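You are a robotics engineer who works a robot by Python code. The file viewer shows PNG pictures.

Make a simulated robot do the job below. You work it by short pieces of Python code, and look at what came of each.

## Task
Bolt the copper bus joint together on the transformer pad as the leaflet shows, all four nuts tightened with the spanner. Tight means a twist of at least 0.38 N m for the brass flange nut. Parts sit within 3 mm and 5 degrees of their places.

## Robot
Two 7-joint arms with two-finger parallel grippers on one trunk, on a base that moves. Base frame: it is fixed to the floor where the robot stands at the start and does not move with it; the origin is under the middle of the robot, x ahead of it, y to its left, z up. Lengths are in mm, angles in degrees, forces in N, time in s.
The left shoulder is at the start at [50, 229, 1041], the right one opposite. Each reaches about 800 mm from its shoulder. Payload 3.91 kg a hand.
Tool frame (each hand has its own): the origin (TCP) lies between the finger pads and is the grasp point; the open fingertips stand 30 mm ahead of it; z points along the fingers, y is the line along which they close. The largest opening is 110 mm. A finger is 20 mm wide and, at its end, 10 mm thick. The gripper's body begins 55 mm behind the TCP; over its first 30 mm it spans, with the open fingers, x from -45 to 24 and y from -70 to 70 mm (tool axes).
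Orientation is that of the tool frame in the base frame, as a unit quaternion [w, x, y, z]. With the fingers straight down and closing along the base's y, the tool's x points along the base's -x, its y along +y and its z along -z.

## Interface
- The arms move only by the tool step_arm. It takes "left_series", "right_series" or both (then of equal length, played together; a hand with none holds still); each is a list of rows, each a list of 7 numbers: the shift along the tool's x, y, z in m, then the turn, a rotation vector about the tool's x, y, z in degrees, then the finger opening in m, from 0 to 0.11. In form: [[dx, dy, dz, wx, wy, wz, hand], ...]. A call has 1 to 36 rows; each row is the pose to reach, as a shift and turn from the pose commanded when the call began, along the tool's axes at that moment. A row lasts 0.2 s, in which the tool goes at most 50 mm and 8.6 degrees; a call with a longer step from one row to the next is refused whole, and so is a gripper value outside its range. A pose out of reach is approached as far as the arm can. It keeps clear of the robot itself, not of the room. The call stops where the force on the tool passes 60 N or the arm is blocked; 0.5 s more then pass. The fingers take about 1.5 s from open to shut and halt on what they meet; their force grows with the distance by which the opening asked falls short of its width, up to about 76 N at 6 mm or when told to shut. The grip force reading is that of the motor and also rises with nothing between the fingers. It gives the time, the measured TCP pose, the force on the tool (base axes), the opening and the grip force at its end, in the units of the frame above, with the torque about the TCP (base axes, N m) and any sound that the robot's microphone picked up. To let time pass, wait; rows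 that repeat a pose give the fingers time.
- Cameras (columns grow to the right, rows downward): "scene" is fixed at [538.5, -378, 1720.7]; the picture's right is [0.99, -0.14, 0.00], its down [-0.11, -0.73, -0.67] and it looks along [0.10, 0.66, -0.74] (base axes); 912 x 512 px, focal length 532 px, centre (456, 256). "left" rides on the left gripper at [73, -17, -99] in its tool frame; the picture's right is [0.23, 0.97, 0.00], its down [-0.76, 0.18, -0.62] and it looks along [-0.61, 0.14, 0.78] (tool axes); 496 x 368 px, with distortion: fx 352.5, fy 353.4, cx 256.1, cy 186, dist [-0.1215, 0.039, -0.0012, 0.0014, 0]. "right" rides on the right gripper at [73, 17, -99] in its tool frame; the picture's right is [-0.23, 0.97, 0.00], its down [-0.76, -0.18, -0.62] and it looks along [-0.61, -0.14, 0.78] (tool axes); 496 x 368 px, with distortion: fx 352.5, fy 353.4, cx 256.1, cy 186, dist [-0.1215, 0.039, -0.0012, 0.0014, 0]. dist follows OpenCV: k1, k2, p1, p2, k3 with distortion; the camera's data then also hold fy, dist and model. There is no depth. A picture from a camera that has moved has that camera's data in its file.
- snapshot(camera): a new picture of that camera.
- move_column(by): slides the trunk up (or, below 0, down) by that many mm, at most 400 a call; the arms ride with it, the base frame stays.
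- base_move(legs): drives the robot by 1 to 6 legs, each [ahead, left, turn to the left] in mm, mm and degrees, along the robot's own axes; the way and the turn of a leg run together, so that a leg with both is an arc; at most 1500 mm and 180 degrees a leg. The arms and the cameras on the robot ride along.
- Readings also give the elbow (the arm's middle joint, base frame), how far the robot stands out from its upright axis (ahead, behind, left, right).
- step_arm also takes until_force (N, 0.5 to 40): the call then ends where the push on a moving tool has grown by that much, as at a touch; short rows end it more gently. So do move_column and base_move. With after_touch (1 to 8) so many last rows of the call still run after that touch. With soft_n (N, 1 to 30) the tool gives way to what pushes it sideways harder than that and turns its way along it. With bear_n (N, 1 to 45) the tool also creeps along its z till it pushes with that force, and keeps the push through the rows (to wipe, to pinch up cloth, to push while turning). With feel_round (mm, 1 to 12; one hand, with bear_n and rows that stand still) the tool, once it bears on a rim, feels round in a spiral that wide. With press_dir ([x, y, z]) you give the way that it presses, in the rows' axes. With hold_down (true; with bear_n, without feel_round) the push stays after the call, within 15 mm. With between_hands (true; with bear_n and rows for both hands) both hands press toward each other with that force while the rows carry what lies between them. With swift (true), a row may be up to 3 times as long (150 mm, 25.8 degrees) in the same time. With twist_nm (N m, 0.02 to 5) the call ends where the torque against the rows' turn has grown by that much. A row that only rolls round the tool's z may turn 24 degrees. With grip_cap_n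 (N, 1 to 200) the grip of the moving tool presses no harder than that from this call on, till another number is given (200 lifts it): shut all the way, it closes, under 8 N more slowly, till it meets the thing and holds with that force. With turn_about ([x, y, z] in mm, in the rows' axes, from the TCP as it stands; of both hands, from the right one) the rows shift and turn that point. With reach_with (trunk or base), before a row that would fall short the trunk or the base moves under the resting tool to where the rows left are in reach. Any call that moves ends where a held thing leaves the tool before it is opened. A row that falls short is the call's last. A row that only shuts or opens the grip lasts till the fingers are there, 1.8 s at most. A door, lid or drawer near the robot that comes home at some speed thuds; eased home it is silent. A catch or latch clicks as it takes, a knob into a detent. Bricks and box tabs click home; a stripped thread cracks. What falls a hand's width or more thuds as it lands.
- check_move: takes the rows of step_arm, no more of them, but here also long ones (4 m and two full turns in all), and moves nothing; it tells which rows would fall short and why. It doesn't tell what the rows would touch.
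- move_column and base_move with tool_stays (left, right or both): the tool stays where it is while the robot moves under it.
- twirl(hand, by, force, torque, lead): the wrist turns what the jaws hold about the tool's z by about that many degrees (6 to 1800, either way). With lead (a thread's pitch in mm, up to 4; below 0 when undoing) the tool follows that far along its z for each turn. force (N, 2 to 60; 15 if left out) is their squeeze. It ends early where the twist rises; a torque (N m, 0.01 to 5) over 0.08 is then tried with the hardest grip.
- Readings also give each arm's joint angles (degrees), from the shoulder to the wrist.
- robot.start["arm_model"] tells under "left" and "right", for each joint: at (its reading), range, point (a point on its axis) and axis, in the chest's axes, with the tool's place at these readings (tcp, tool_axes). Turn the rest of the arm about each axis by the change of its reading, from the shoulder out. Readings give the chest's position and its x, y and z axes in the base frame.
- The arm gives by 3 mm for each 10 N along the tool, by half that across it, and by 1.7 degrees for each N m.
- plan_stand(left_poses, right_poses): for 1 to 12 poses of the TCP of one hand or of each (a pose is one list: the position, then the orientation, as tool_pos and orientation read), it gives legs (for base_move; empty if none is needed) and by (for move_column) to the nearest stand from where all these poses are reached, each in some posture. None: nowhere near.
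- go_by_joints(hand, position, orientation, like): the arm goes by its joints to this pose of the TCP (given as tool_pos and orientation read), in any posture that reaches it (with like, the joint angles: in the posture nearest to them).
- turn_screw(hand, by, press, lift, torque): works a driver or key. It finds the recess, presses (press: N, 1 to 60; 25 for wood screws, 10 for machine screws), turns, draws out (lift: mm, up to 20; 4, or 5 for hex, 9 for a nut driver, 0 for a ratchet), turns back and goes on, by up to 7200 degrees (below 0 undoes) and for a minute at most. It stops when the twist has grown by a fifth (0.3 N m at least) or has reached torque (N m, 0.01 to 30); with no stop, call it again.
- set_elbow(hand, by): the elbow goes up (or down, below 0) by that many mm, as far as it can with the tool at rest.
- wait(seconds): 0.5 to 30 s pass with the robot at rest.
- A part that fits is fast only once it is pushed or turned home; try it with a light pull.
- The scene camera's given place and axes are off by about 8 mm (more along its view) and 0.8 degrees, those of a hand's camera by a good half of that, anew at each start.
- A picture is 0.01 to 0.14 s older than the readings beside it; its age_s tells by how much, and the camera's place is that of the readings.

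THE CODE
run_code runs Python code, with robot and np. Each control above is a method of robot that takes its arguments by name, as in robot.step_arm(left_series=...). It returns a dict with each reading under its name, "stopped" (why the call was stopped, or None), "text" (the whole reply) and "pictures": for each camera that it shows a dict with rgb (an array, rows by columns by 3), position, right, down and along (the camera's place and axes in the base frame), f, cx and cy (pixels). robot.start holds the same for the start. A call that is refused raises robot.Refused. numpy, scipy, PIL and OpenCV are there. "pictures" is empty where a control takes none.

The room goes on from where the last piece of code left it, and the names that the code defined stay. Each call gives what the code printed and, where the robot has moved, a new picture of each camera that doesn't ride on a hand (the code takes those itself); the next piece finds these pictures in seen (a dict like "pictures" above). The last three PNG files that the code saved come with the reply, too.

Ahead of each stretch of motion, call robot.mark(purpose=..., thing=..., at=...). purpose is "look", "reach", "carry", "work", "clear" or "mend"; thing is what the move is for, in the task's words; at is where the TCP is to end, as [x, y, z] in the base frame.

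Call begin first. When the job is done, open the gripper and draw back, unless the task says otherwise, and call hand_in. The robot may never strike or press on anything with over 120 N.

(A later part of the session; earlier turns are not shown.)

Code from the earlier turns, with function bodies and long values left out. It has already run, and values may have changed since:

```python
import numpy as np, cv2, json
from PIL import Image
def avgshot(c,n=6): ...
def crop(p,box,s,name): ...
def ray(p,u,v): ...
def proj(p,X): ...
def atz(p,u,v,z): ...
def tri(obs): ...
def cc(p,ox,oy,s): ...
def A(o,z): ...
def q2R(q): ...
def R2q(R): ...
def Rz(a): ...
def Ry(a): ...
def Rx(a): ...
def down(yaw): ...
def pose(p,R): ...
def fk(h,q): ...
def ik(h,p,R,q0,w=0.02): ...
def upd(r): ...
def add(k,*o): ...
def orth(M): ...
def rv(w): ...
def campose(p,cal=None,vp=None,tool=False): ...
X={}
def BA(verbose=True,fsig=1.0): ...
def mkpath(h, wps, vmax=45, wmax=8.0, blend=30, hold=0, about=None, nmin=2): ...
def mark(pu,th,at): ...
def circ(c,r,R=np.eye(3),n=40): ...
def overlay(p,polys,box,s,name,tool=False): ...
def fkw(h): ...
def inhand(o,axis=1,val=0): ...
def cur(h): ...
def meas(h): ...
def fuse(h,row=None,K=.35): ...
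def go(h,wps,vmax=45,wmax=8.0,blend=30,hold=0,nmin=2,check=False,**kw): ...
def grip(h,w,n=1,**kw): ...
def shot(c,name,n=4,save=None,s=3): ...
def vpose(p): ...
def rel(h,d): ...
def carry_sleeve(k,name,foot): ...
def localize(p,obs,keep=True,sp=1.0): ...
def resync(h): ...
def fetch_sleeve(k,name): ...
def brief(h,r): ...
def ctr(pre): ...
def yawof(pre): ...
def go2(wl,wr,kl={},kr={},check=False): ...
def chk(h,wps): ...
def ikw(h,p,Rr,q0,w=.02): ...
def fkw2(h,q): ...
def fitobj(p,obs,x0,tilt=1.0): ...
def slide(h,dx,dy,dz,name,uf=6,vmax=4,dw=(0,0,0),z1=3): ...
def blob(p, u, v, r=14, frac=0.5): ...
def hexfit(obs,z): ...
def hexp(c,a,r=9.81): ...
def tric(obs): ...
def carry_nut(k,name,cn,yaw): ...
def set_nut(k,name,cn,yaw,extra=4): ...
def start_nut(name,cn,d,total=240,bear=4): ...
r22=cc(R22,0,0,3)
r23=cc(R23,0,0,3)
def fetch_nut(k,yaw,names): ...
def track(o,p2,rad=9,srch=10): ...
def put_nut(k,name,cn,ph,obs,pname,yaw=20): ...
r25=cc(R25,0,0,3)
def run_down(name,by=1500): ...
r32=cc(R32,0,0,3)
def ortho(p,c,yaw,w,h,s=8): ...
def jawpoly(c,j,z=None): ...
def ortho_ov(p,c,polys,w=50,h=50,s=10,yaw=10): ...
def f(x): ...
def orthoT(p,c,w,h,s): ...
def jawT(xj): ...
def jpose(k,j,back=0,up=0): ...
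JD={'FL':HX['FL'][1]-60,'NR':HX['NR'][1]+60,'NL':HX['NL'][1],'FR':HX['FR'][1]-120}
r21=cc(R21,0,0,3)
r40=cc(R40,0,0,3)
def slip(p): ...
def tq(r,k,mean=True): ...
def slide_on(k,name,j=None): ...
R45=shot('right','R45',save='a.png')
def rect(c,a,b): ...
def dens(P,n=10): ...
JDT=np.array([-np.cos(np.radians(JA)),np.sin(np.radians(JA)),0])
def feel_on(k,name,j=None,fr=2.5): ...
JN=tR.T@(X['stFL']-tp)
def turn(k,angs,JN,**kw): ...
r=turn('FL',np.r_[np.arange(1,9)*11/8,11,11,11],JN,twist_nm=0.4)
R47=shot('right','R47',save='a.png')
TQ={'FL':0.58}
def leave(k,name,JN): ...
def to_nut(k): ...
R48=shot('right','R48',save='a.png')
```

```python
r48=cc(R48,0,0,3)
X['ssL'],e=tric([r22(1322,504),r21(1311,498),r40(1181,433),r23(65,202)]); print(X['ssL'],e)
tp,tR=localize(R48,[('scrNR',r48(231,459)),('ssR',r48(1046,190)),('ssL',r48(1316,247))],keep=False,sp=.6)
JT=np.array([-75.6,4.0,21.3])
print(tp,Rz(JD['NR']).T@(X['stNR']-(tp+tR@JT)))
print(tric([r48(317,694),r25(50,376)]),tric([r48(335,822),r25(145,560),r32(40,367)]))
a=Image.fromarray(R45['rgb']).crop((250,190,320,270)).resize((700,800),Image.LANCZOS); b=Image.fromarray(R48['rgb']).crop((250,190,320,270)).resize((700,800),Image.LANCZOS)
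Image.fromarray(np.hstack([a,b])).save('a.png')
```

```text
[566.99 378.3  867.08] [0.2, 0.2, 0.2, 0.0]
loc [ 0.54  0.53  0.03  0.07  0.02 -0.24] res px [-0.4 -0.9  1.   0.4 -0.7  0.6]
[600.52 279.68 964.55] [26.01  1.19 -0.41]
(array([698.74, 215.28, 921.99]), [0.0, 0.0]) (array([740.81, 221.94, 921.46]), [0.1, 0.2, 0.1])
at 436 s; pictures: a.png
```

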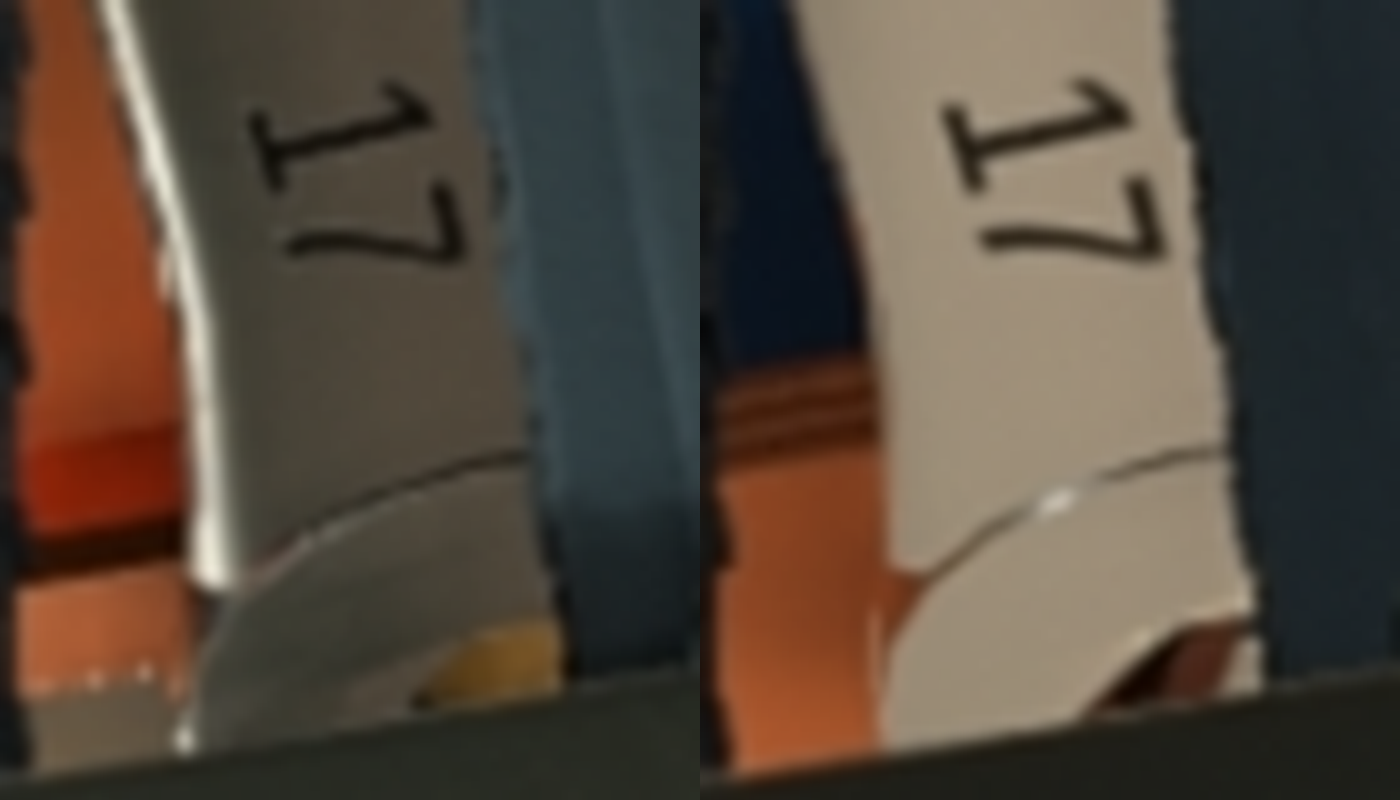

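```python
JT=np.array([-75.6,4.0,21.0]); ZJ=944.0
def engage(k,name):
    r=slide_on(k,name); resync('right'); p,Rr=cur('right'); d=Rz(JD[k]).T@(X['st'+k]-(p+Rr@JT))
    if r['stopped'] and d[0]>2: feel_on(k,name)
engage('NR','near right brass flange nut')
R49=shot('right','R49',save='a.png'); slip(R49); crop(R49,(240,200,330,275),8,'b.png')
```

```text
right t 439.0 pos [615.9, 300.8, 963.8] ypr [33.72 -0.33 -0.1 ] F [-0.8, -0.5, -1.4] T [-0.01, -0.05, -0.09] w 17.6 g 76.1 q [90, 19, -87, 113, -89, 93, -110] | stop: None {'right_mean force': [0.54, -0.52, -0.88]}
nut in jaw frame [-0.07 -0.84 -0.07] F [-0.9   0.28 -1.4 ] tq [-0.03 -0.09  0.06]
sync [615.96 300.72 964.08]
slip [ 0.17 -0.16] 0.94; slip [-0.35  0.04] 0.91;
at 439 s; pictures: scene, a.png, b.png
```

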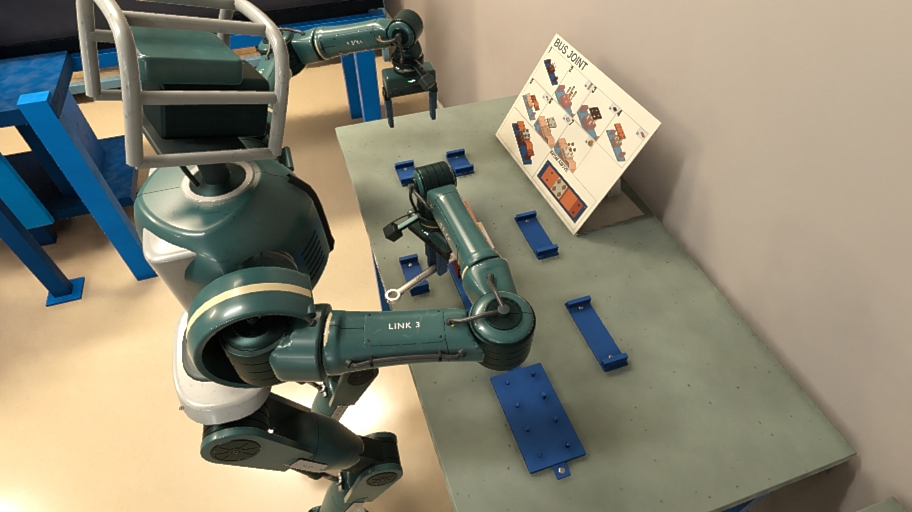

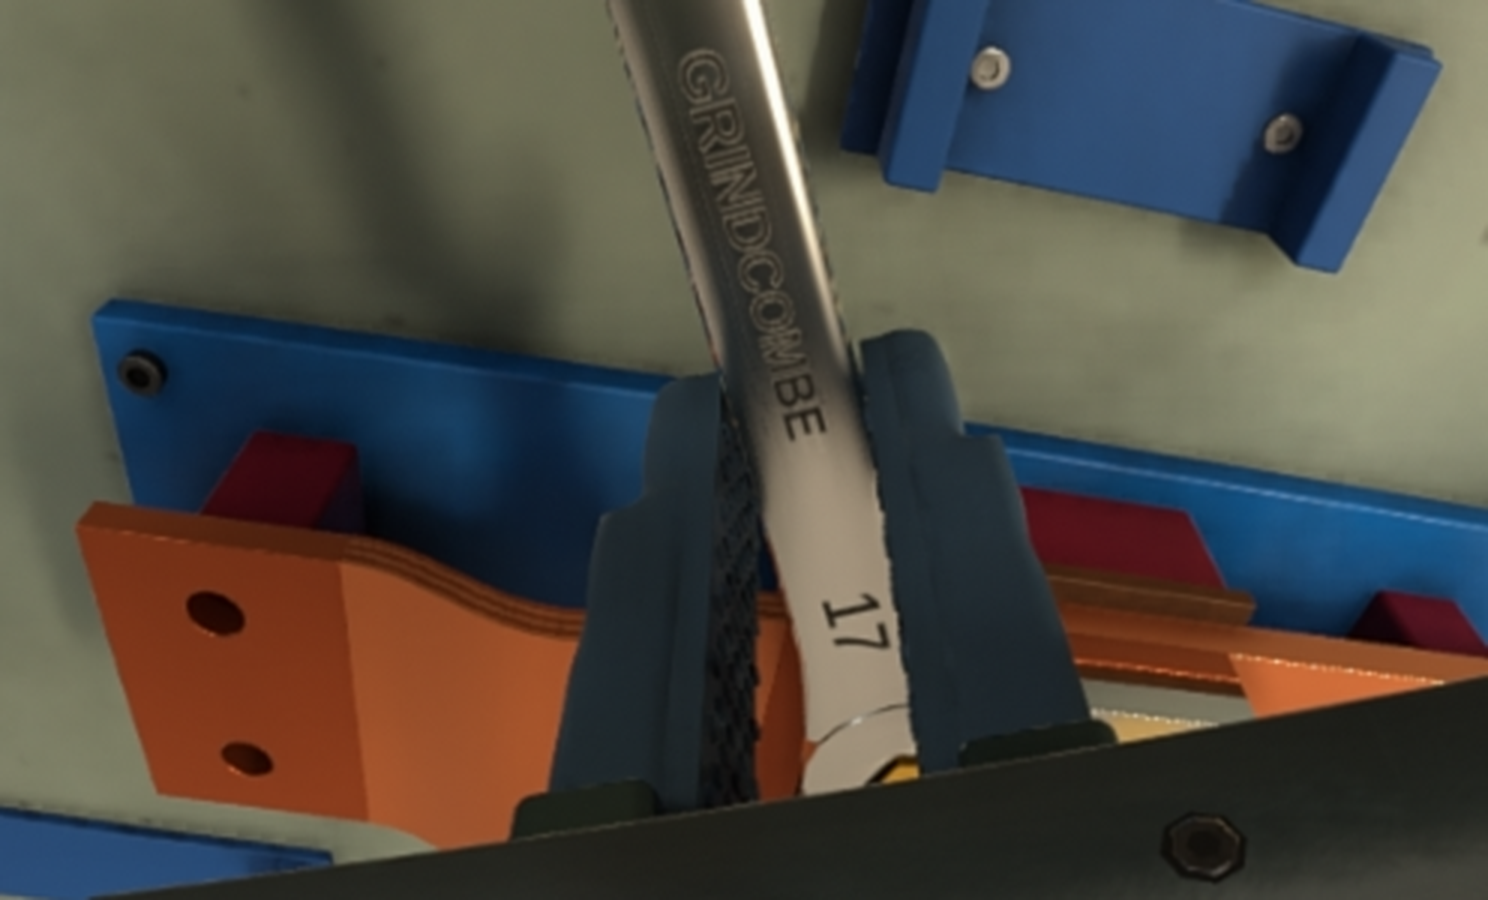

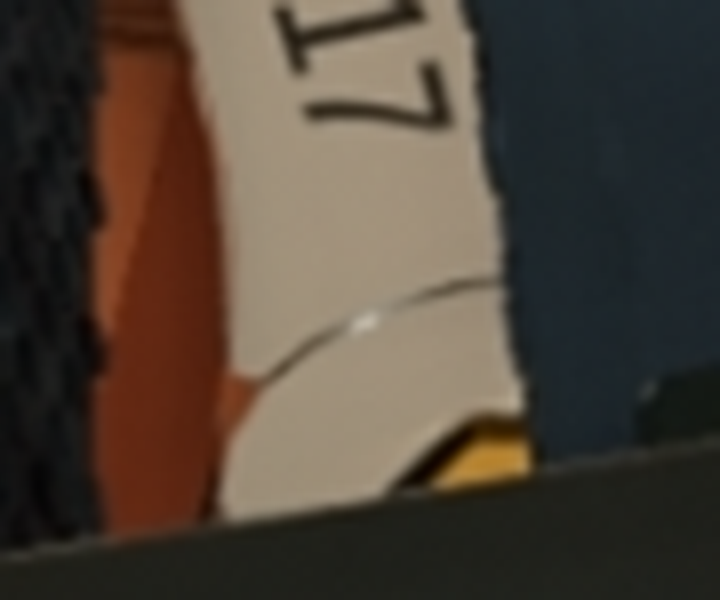

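```python
def ease(total,step):
    N=int(np.ceil(total/step))+2; k=np.arange(N); w=np.minimum(1,np.minimum(k+.7,N-1-k+.5)/2.2); return np.r_[np.cumsum(w)/w.sum()*total,[total]*3]
def tighten(k,name):
    mark('work',name,jpose(k,JD[k]-39)[0])
    r=turn(k,ease(30,2.5),JT,twist_nm=0.7); t1=tq(r,k)[0]
    if r['stopped'] or not .25<t1<.52: return r
    r=turn(k,ease(min(13,(.57-t1)/.0165),2),JT,twist_nm=0.4); TQ[k]=tq(r,k)[0]; return r
r=tighten('NR','near right brass flange nut')
R50=shot('right','R50',save='a.png'); slip(R50)
```

```text
right t 442.9 pos [600.5, 336.4, 965.2] ypr [4.24 0.   0.  ] F [-1.6, -3.0, 0.3] T [0.18, -0.03, 0.21] w 17.6 g 75.9 q [91, 12, -88, 108, -88, 92, -78] | stop: None {'right_mean force': [-1.17, -2.75, 0.28]}
sync [600.93 335.78 964.95]
   torque on nut [0.41 0.21 0.2 ] False
right t 445.8 pos [601.1, 348.8, 964.6] ypr [-5.16  0.11 -0.01] F [-1.0, -3.5, -2.9] T [0.21, -0.04, 0.41] w 17.6 g 75.7 q [91, 9, -88, 106, -88, 92, -68] | stop: None {'right_mean force': [-0.95, -3.34, -2.17]}
sync [602.13 348.59 964.13]
   torque on nut [0.67 0.41 0.26] False
slip [ 0.29 -0.13] 0.94; slip [-0.45 -0.12] 0.9;
at 446 s; pictures: scene, a.png
```

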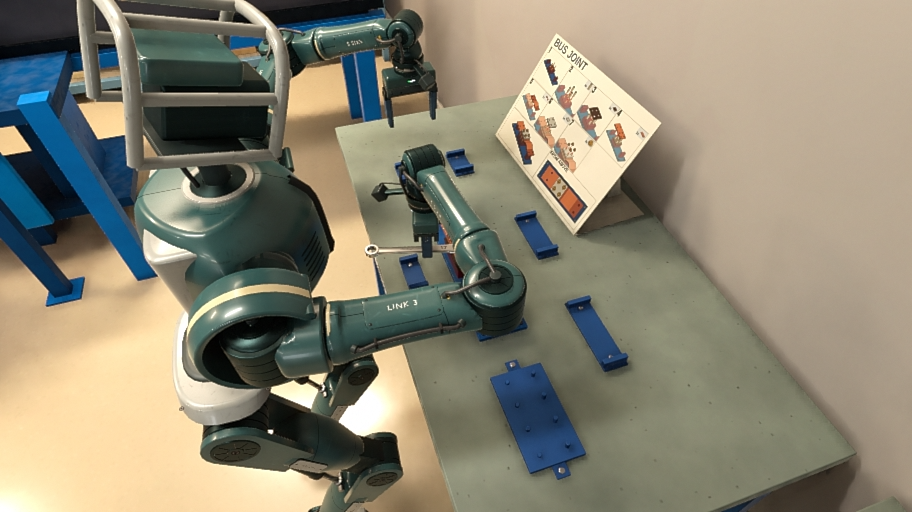

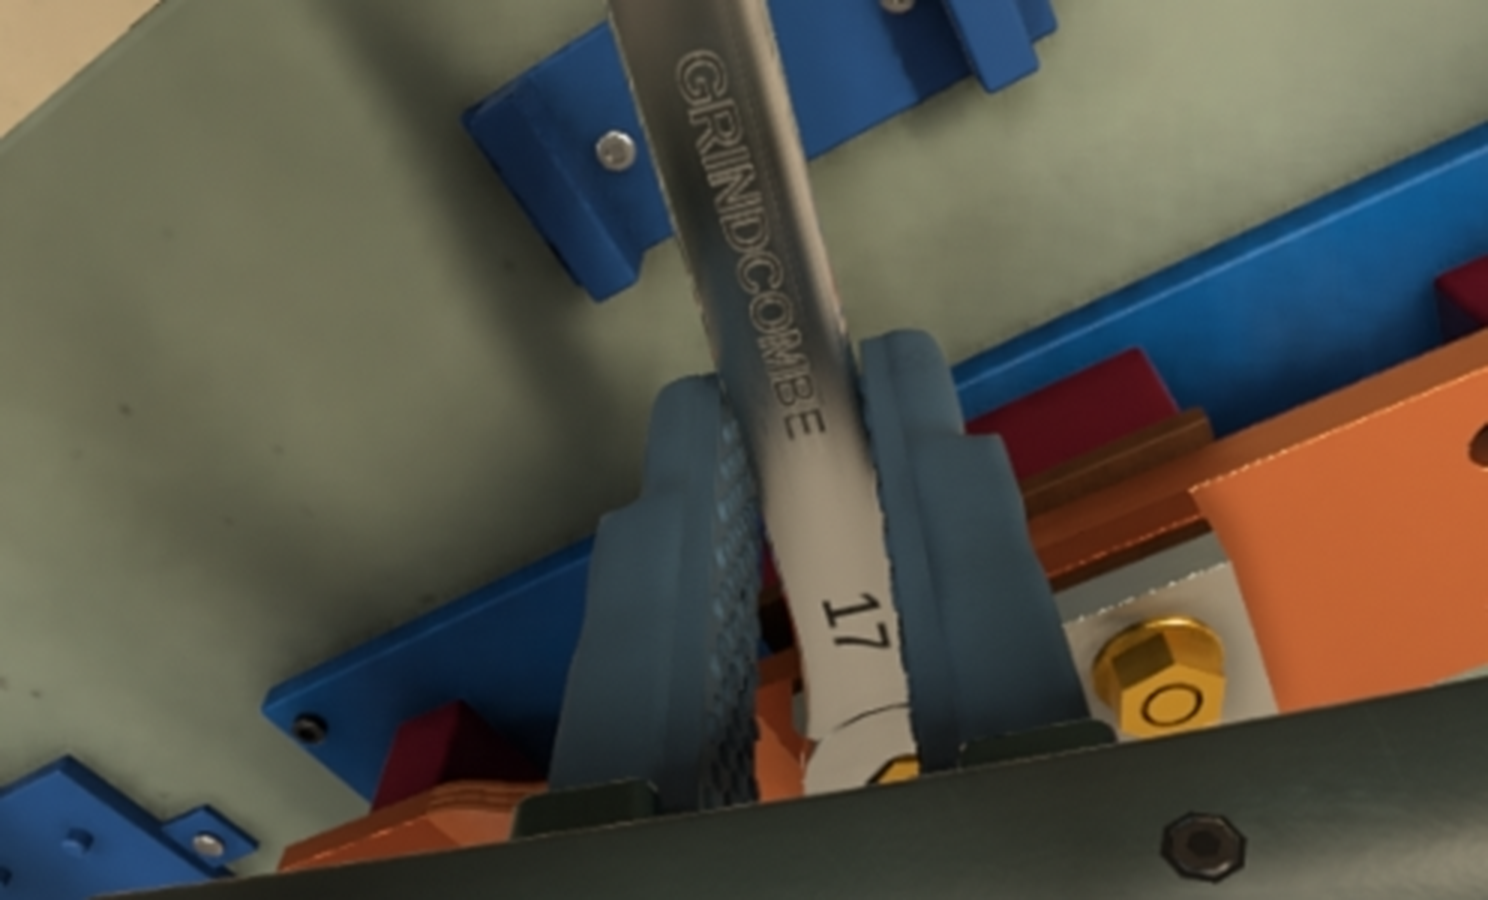

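```python
def leave(k,name,JN,b0=1.3):
    p,Rr=cur('right'); ax=Rr.T@[0,0,-1.]; jd=JDT-ax*(ax@JDT)
    rows=[[0,0,0,*(ax*-b0/2),0],[0,0,0,*(ax*-b0),0]]+[[*((-b*jd-u*ax)/1000),*(ax*-b0),0] for b,u in [(1.5,0),(5,0),(11,0),(18,0),(23,4),(25,14)]]
    mark('clear',name,p+Rr@(-25*jd-14*ax))
    r=upd(robot.step_arm(right_series=rows,turn_about=[float(x) for x in JN])); brief('right',r); resync('right')
leave('NR','near right brass flange nut',JT)
t,Rn=jpose('NL',JD['NL'],25); mark('carry','spanner',t)
go('right',[(t+[0,0,16],Rn,None),(t+[0,0,.5],Rn,None)],blend=8,vmax=25); resync('right')
R51=shot('right','R51',save='a.png'); slip(R51)
```

```text
right t 447.8 pos [576.3, 342.7, 980.9] ypr [-4.59  0.11 -0.  ] F [-0.8, -0.5, -2.0] T [-0.01, -0.02, -0.02] w 17.6 g 75.4 q [93, 9, -86, 111, -86, 93, -64] | stop: None {}
sync [576.1  342.15 980.38]
right t 449.4 pos [576.0, 423.4, 964.1] ypr [-24.49   0.02   0.11] F [0.7, 0.2, -1.7] T [-0.01, 0.01, 0.0] w 17.6 g 75.7 q [92, -5, -89, 94, -88, 91, -47] | stop: None {}
sync [575.73 423.53 963.67]
slip [ 0.29 -0.13] 0.93; slip [-0.4  -0.04] 0.88;
at 449 s; pictures: scene, a.png
```

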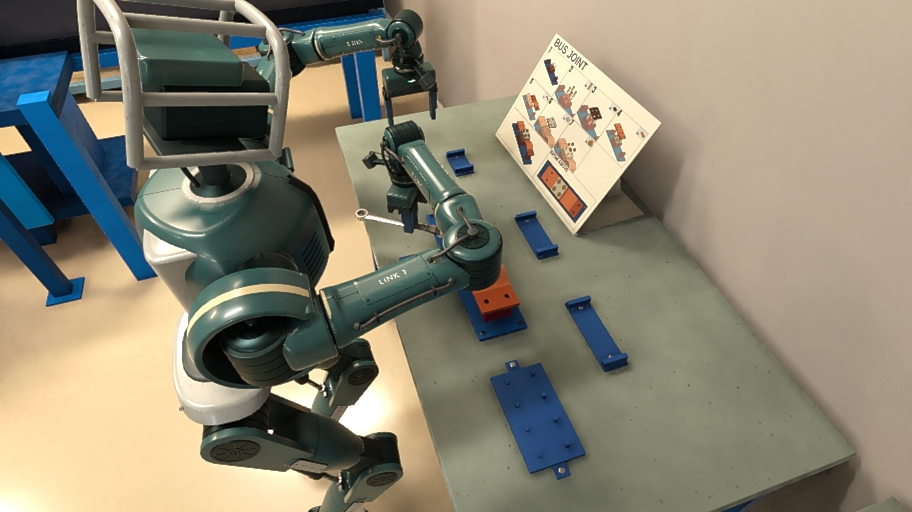

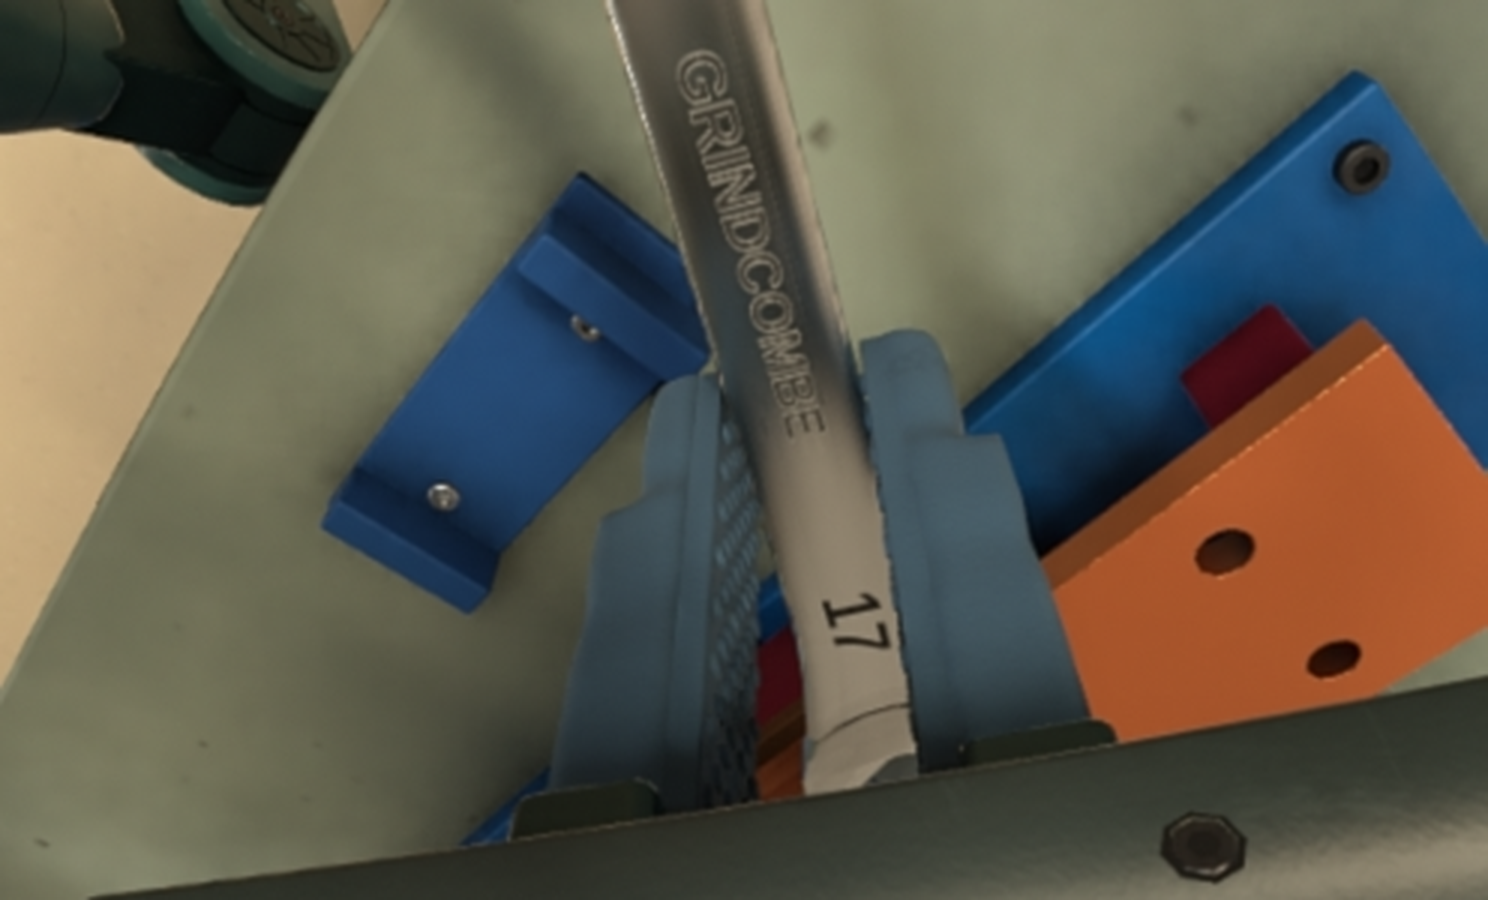

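```python
r51=cc(R51,0,0,3)
tp,tR=localize(R51,[('scrNL',r51(1365,168)),('ssR',r51(442,497)),('phN',r51(1225,553)),('phF',r51(1334,659)),('pbNL',r51(1387,344))],keep=False,sp=.6)
print(tp,Rz(JD['NL']).T@(X['stNL']-(tp+tR@JT)))
engage('NL','near left brass flange nut')
R52=shot('right','R52',save='a.png'); slip(R52); crop(R52,(240,200,330,275),8,'b.png')
```

```text
loc [ 1.44 -0.37 -0.81 -0.06 -0.    0.04] res px [-1.   0.2  0.5  0.2 -0.4 -0.   0.2 -0.5  0.9  0.2]
[577.14 423.17 962.81] [22.09 -1.38  1.54]
right t 452.0 pos [597.1, 418.3, 967.2] ypr [-24.37  -0.14  -0.09] F [0.6, 0.5, -1.9] T [0.02, 0.0, 0.02] w 17.6 g 75.9 q [92, -4, -88, 92, -88, 91, -50] | stop: None {'right_mean force': [0.38, 0.17, -1.53]}
  jump [-2.14 -0.11  2.2 ]
nut in jaw frame [ 1.58  0.53 -3.02] F [ 0.52  0.58 -1.9 ] tq [-0.    0.02 -0.02]
sync [597.18 418.37 966.3 ]
slip [ 0.29 -0.13] 0.93; slip [-0.42  0.03] 0.88;
at 452 s; pictures: scene, a.png, b.png
```

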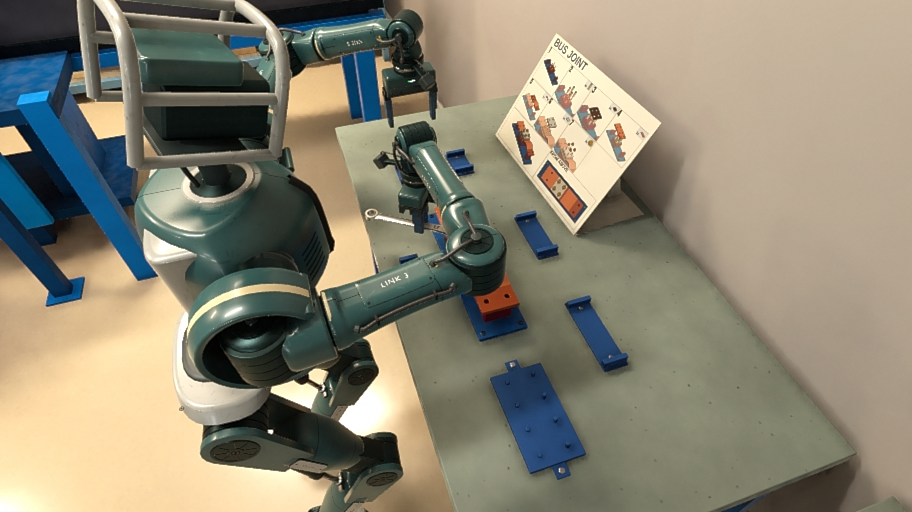

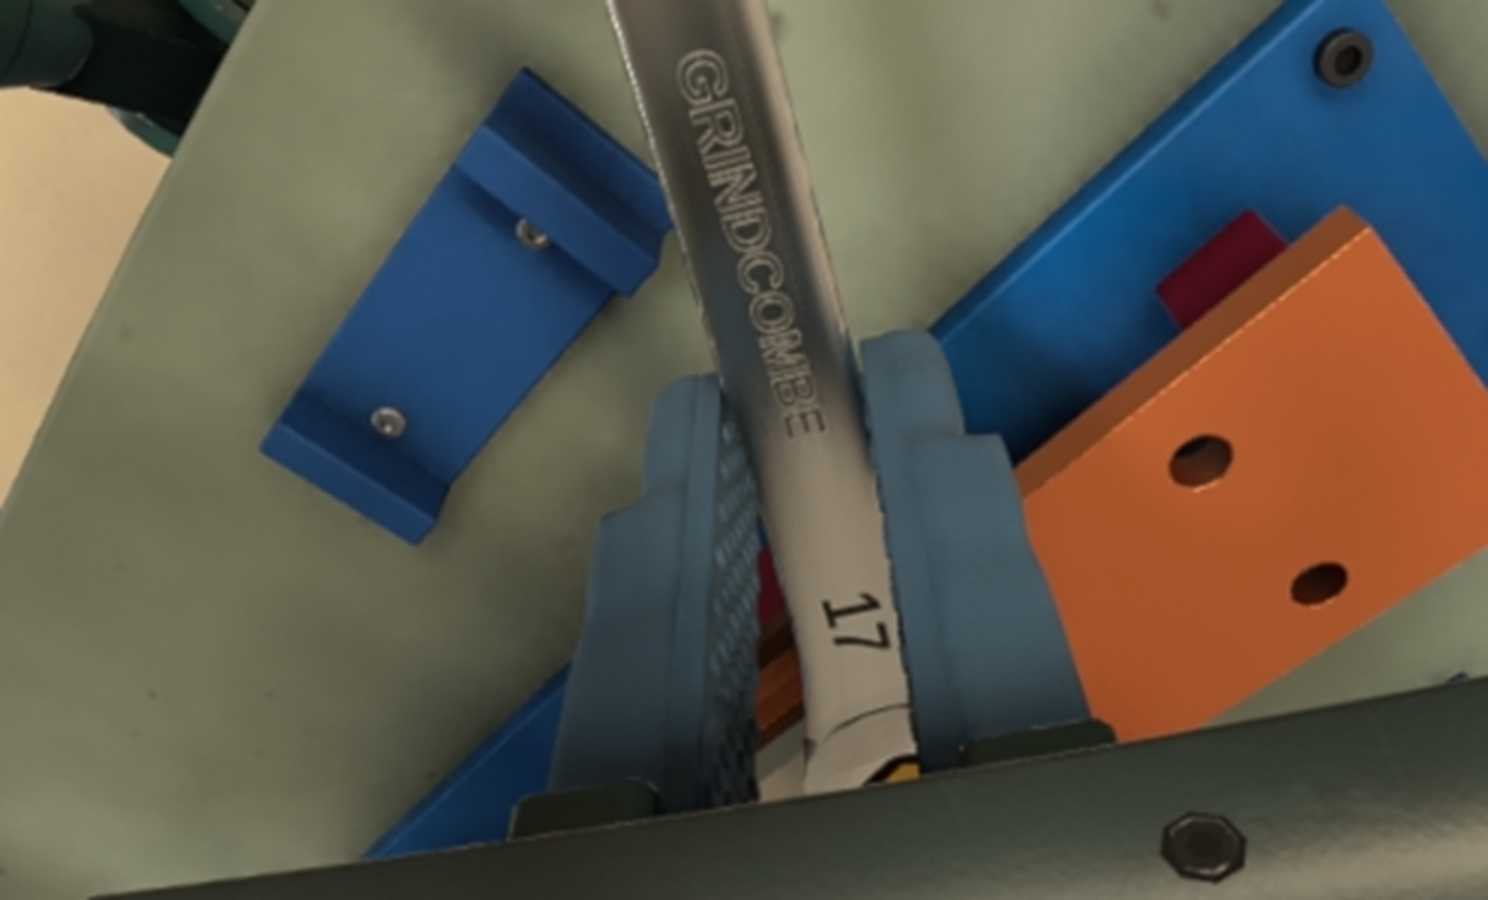

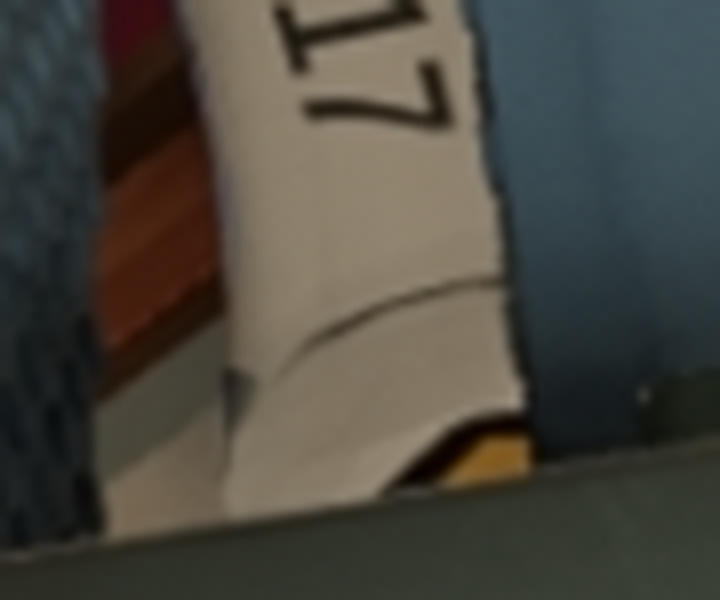

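```python
def turn(k,angs,JN,shift=(0,0,0),**kw):
    p,Rr=cur('right'); ax=Rr.T@[0,0,-1.]
    rows=[[*(np.array(shift)/1000*min(1,(i+1)/2)),*(ax*a),0] for i,a in enumerate(angs)]
    r=upd(robot.step_arm(right_series=rows,turn_about=[float(x) for x in JN],**kw)); brief('right',r); resync('right')
    print('   torque on nut',np.round(tq(r,k),2), 'sound' in r['text'] and r['text']); return r
def tighten(k,name,shift=(0,0,0)):
    mark('work',name,jpose(k,JD[k]-39)[0])
    r=turn(k,ease(30,2.5),JT,shift=shift,twist_nm=0.7); t1=tq(r,k)[0]
    if r['stopped'] or not .25<t1<.54: return r
    r=turn(k,ease(float(np.clip((.58-t1)/.018,6,12)),2),JT,twist_nm=0.4); TQ[k]=tq(r,k)[0]; return r
r=tighten('NL','near left brass flange nut',shift=JDT*1.0+[0,0,1.0])
R53=shot('right','R53',save='a.png'); slip(R53)
```

```text
right t 455.5 pos [620.1, 450.0, 965.4] ypr [-54.    -0.51   0.  ] F [-2.3, -1.1, 0.6] T [0.05, -0.04, 0.13] w 17.6 g 76.1 q [93, -9, -89, 80, -88, 91, -28] | stop: None {'right_mean force': [-2.04, -0.72, -0.41]}
sync [620.19 449.77 964.63]
   torque on nut [0.29 0.13 0.16] False
right t 459.0 pos [633.5, 457.1, 965.4] ypr [-65.41  -0.13   0.22] F [-2.5, 1.6, -1.1] T [-0.07, 0.09, 0.45] w 17.6 g 75.9 q [93, -10, -89, 76, -88, 91, -19] | stop: None {'right_mean force': [-2.7, 1.03, -0.24]}
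sync [633.75 457.69 965.25]
   torque on nut [0.59 0.45 0.14] False
slip [ 0.27 -0.04] 0.91; slip [-0.4  -0.04] 0.93;
at 459 s; pictures: scene, a.png
```

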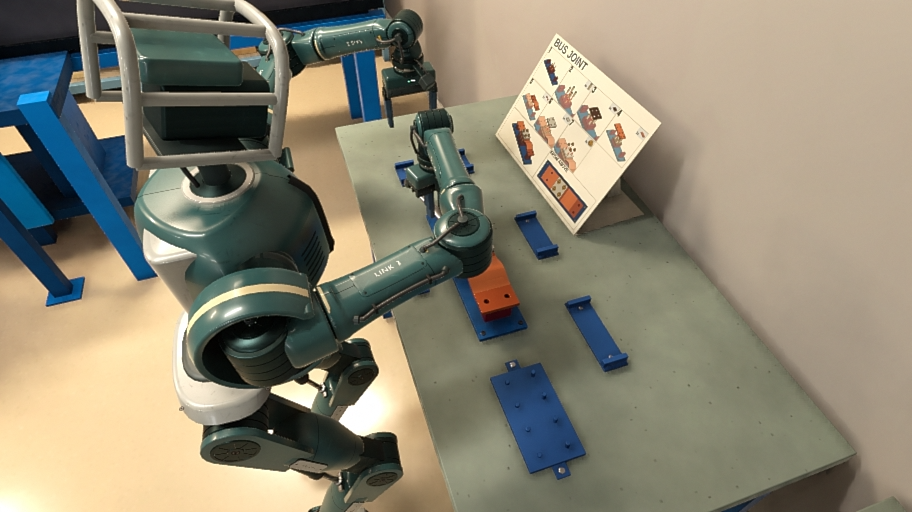

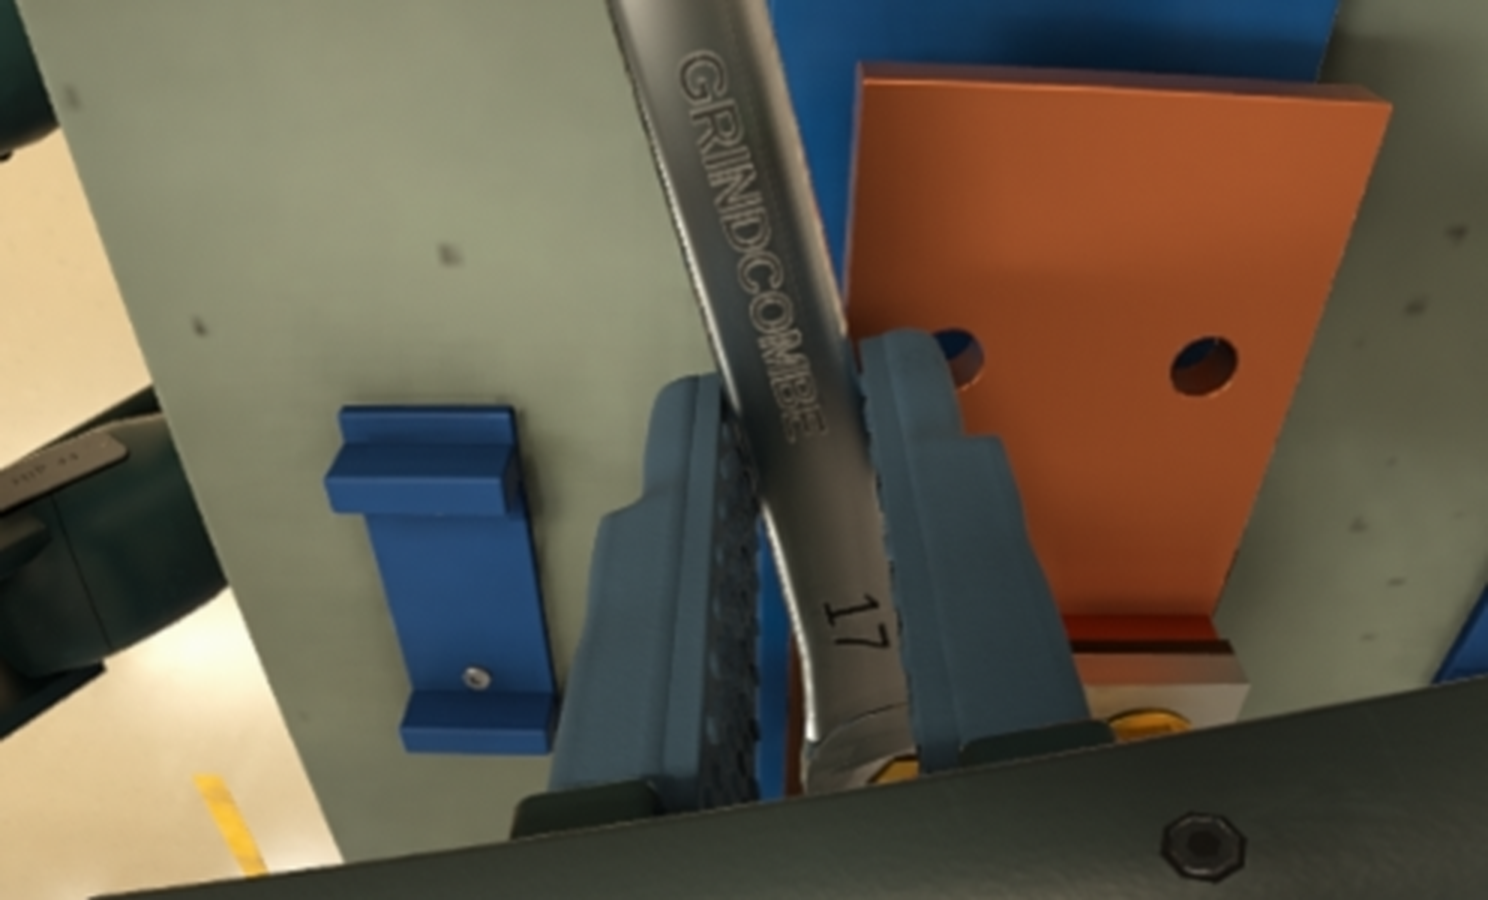

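```python
leave('NL','near left brass flange nut',JT)
t,Rn=jpose('FR',JD['FR'],25); mark('carry','spanner',t)
go('right',[(t+[0,0,20],Rn,None),(t+[0,0,.5],Rn,None)],blend=8,vmax=25); resync('right')
R54=shot('right','R54',save='a.png'); slip(R54)
```

```text
right t 461.2 pos [618.9, 476.8, 979.4] ypr [-64.99  -0.22  -0.13] F [1.3, -0.8, -0.8] T [-0.03, 0.05, 0.01] w 17.1 g 75.7 q [94, -14, -88, 73, -86, 92, -18] | stop: None {}
sync [618.22 476.65 978.81]
right t 464.4 pos [798.5, 411.0, 966.7] ypr [-151.15   -0.42    0.25] F [0.1, -0.4, 0.7] T [-0.1, 0.16, 0.06] w 18.0 g 76.7 q [93, -10, -91, 43, -87, 91, 33] | stop: None {}
sync [799.16 410.99 966.33]
slip [ 5.59 -2.16] 0.29; slip [2.4  1.26] 0.37;
at 464 s; pictures: scene, a.png
```

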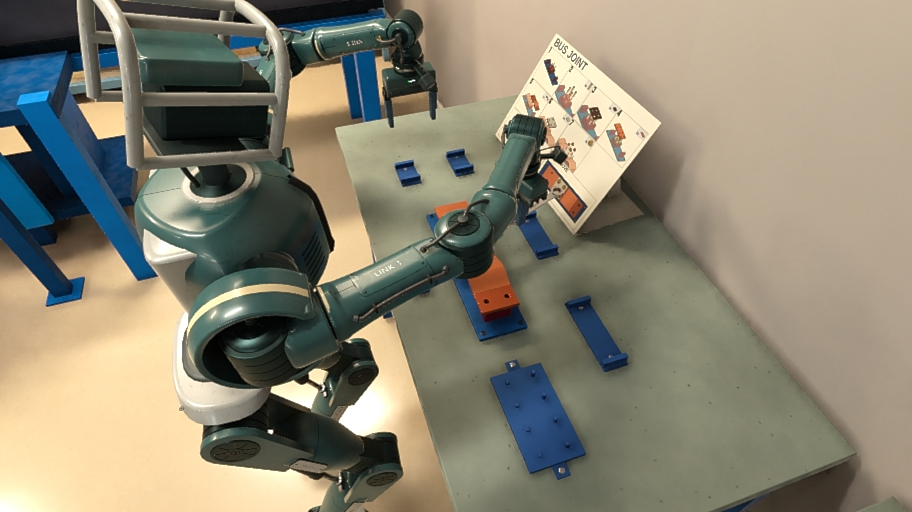

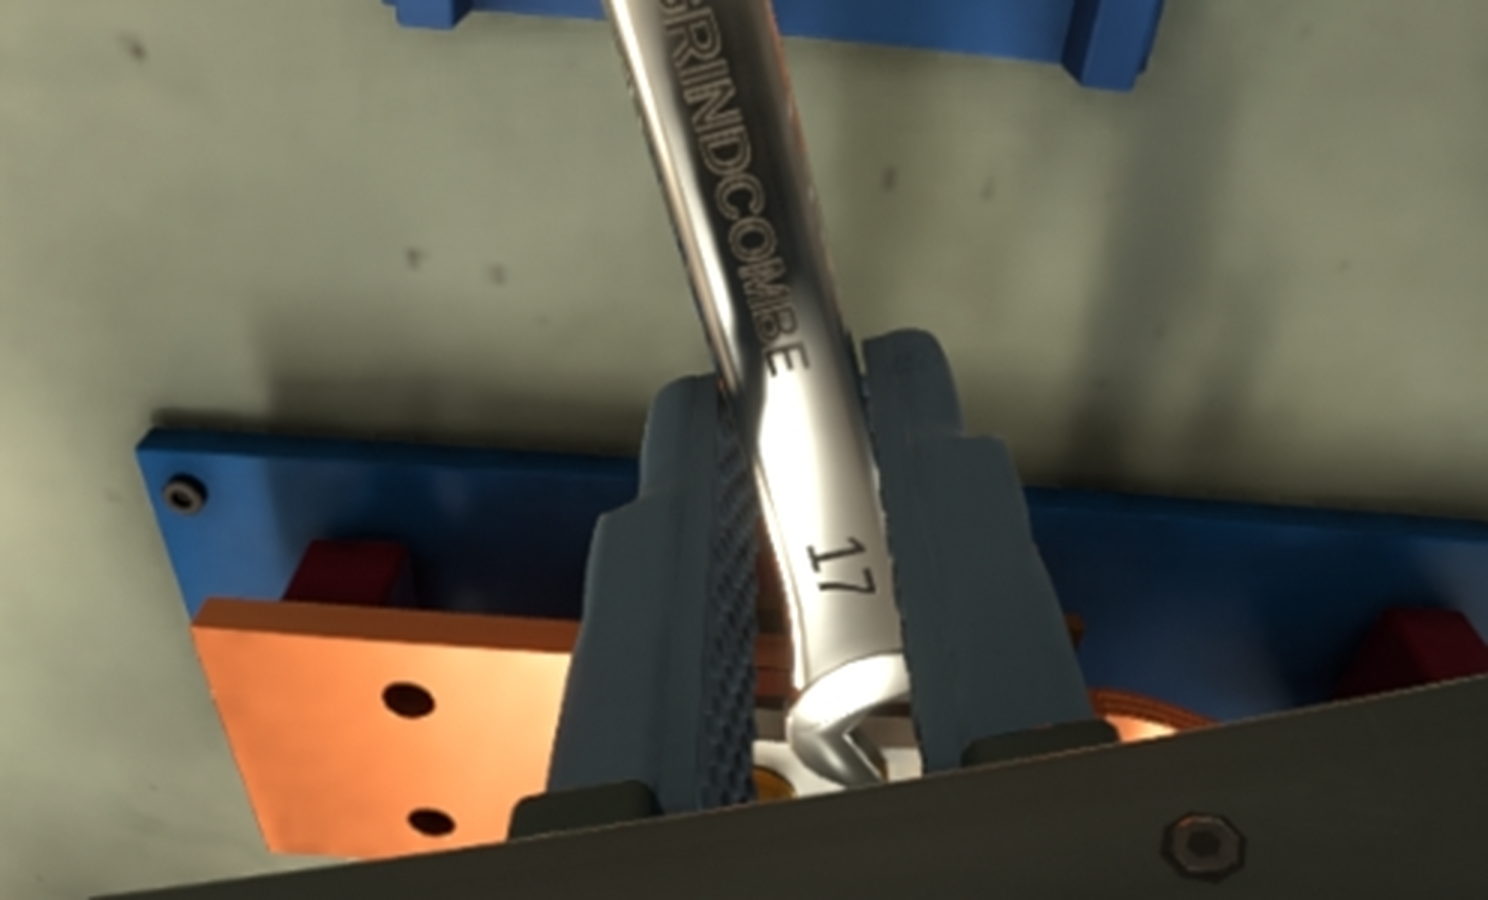

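```python
r54=cc(R54,0,0,3)
tp,tR=localize(R54,[('scrFL',r54(181,497)),('phF',r54(408,700)),('phN',r54(431,822)),('pbFL',r54(192,625))],keep=False,sp=.6); print(tp)
crop(R54,(235,165,325,275),10,'b.png')
a=Image.fromarray(R53['rgb']).crop((200,0,300,160)).resize((700,1120),Image.LANCZOS); b=Image.fromarray(R54['rgb']).crop((200,0,300,160)).resize((700,1120),Image.LANCZOS)
Image.fromarray(np.hstack([a,b])).save('a.png')
S5=shot('scene','S5'); crop(S5,(420,130,600,300),6,'c.png')
```

```text
loc [ 0.61  0.15 -0.01 -0.04  0.01  0.04] res px [ 1.4  0.5  0.  -0.7  0.8  0.3 -1.9 -0.2]
[799.85 411.14 966.28]
at 464 s; pictures: b.png, a.png, c.png
```

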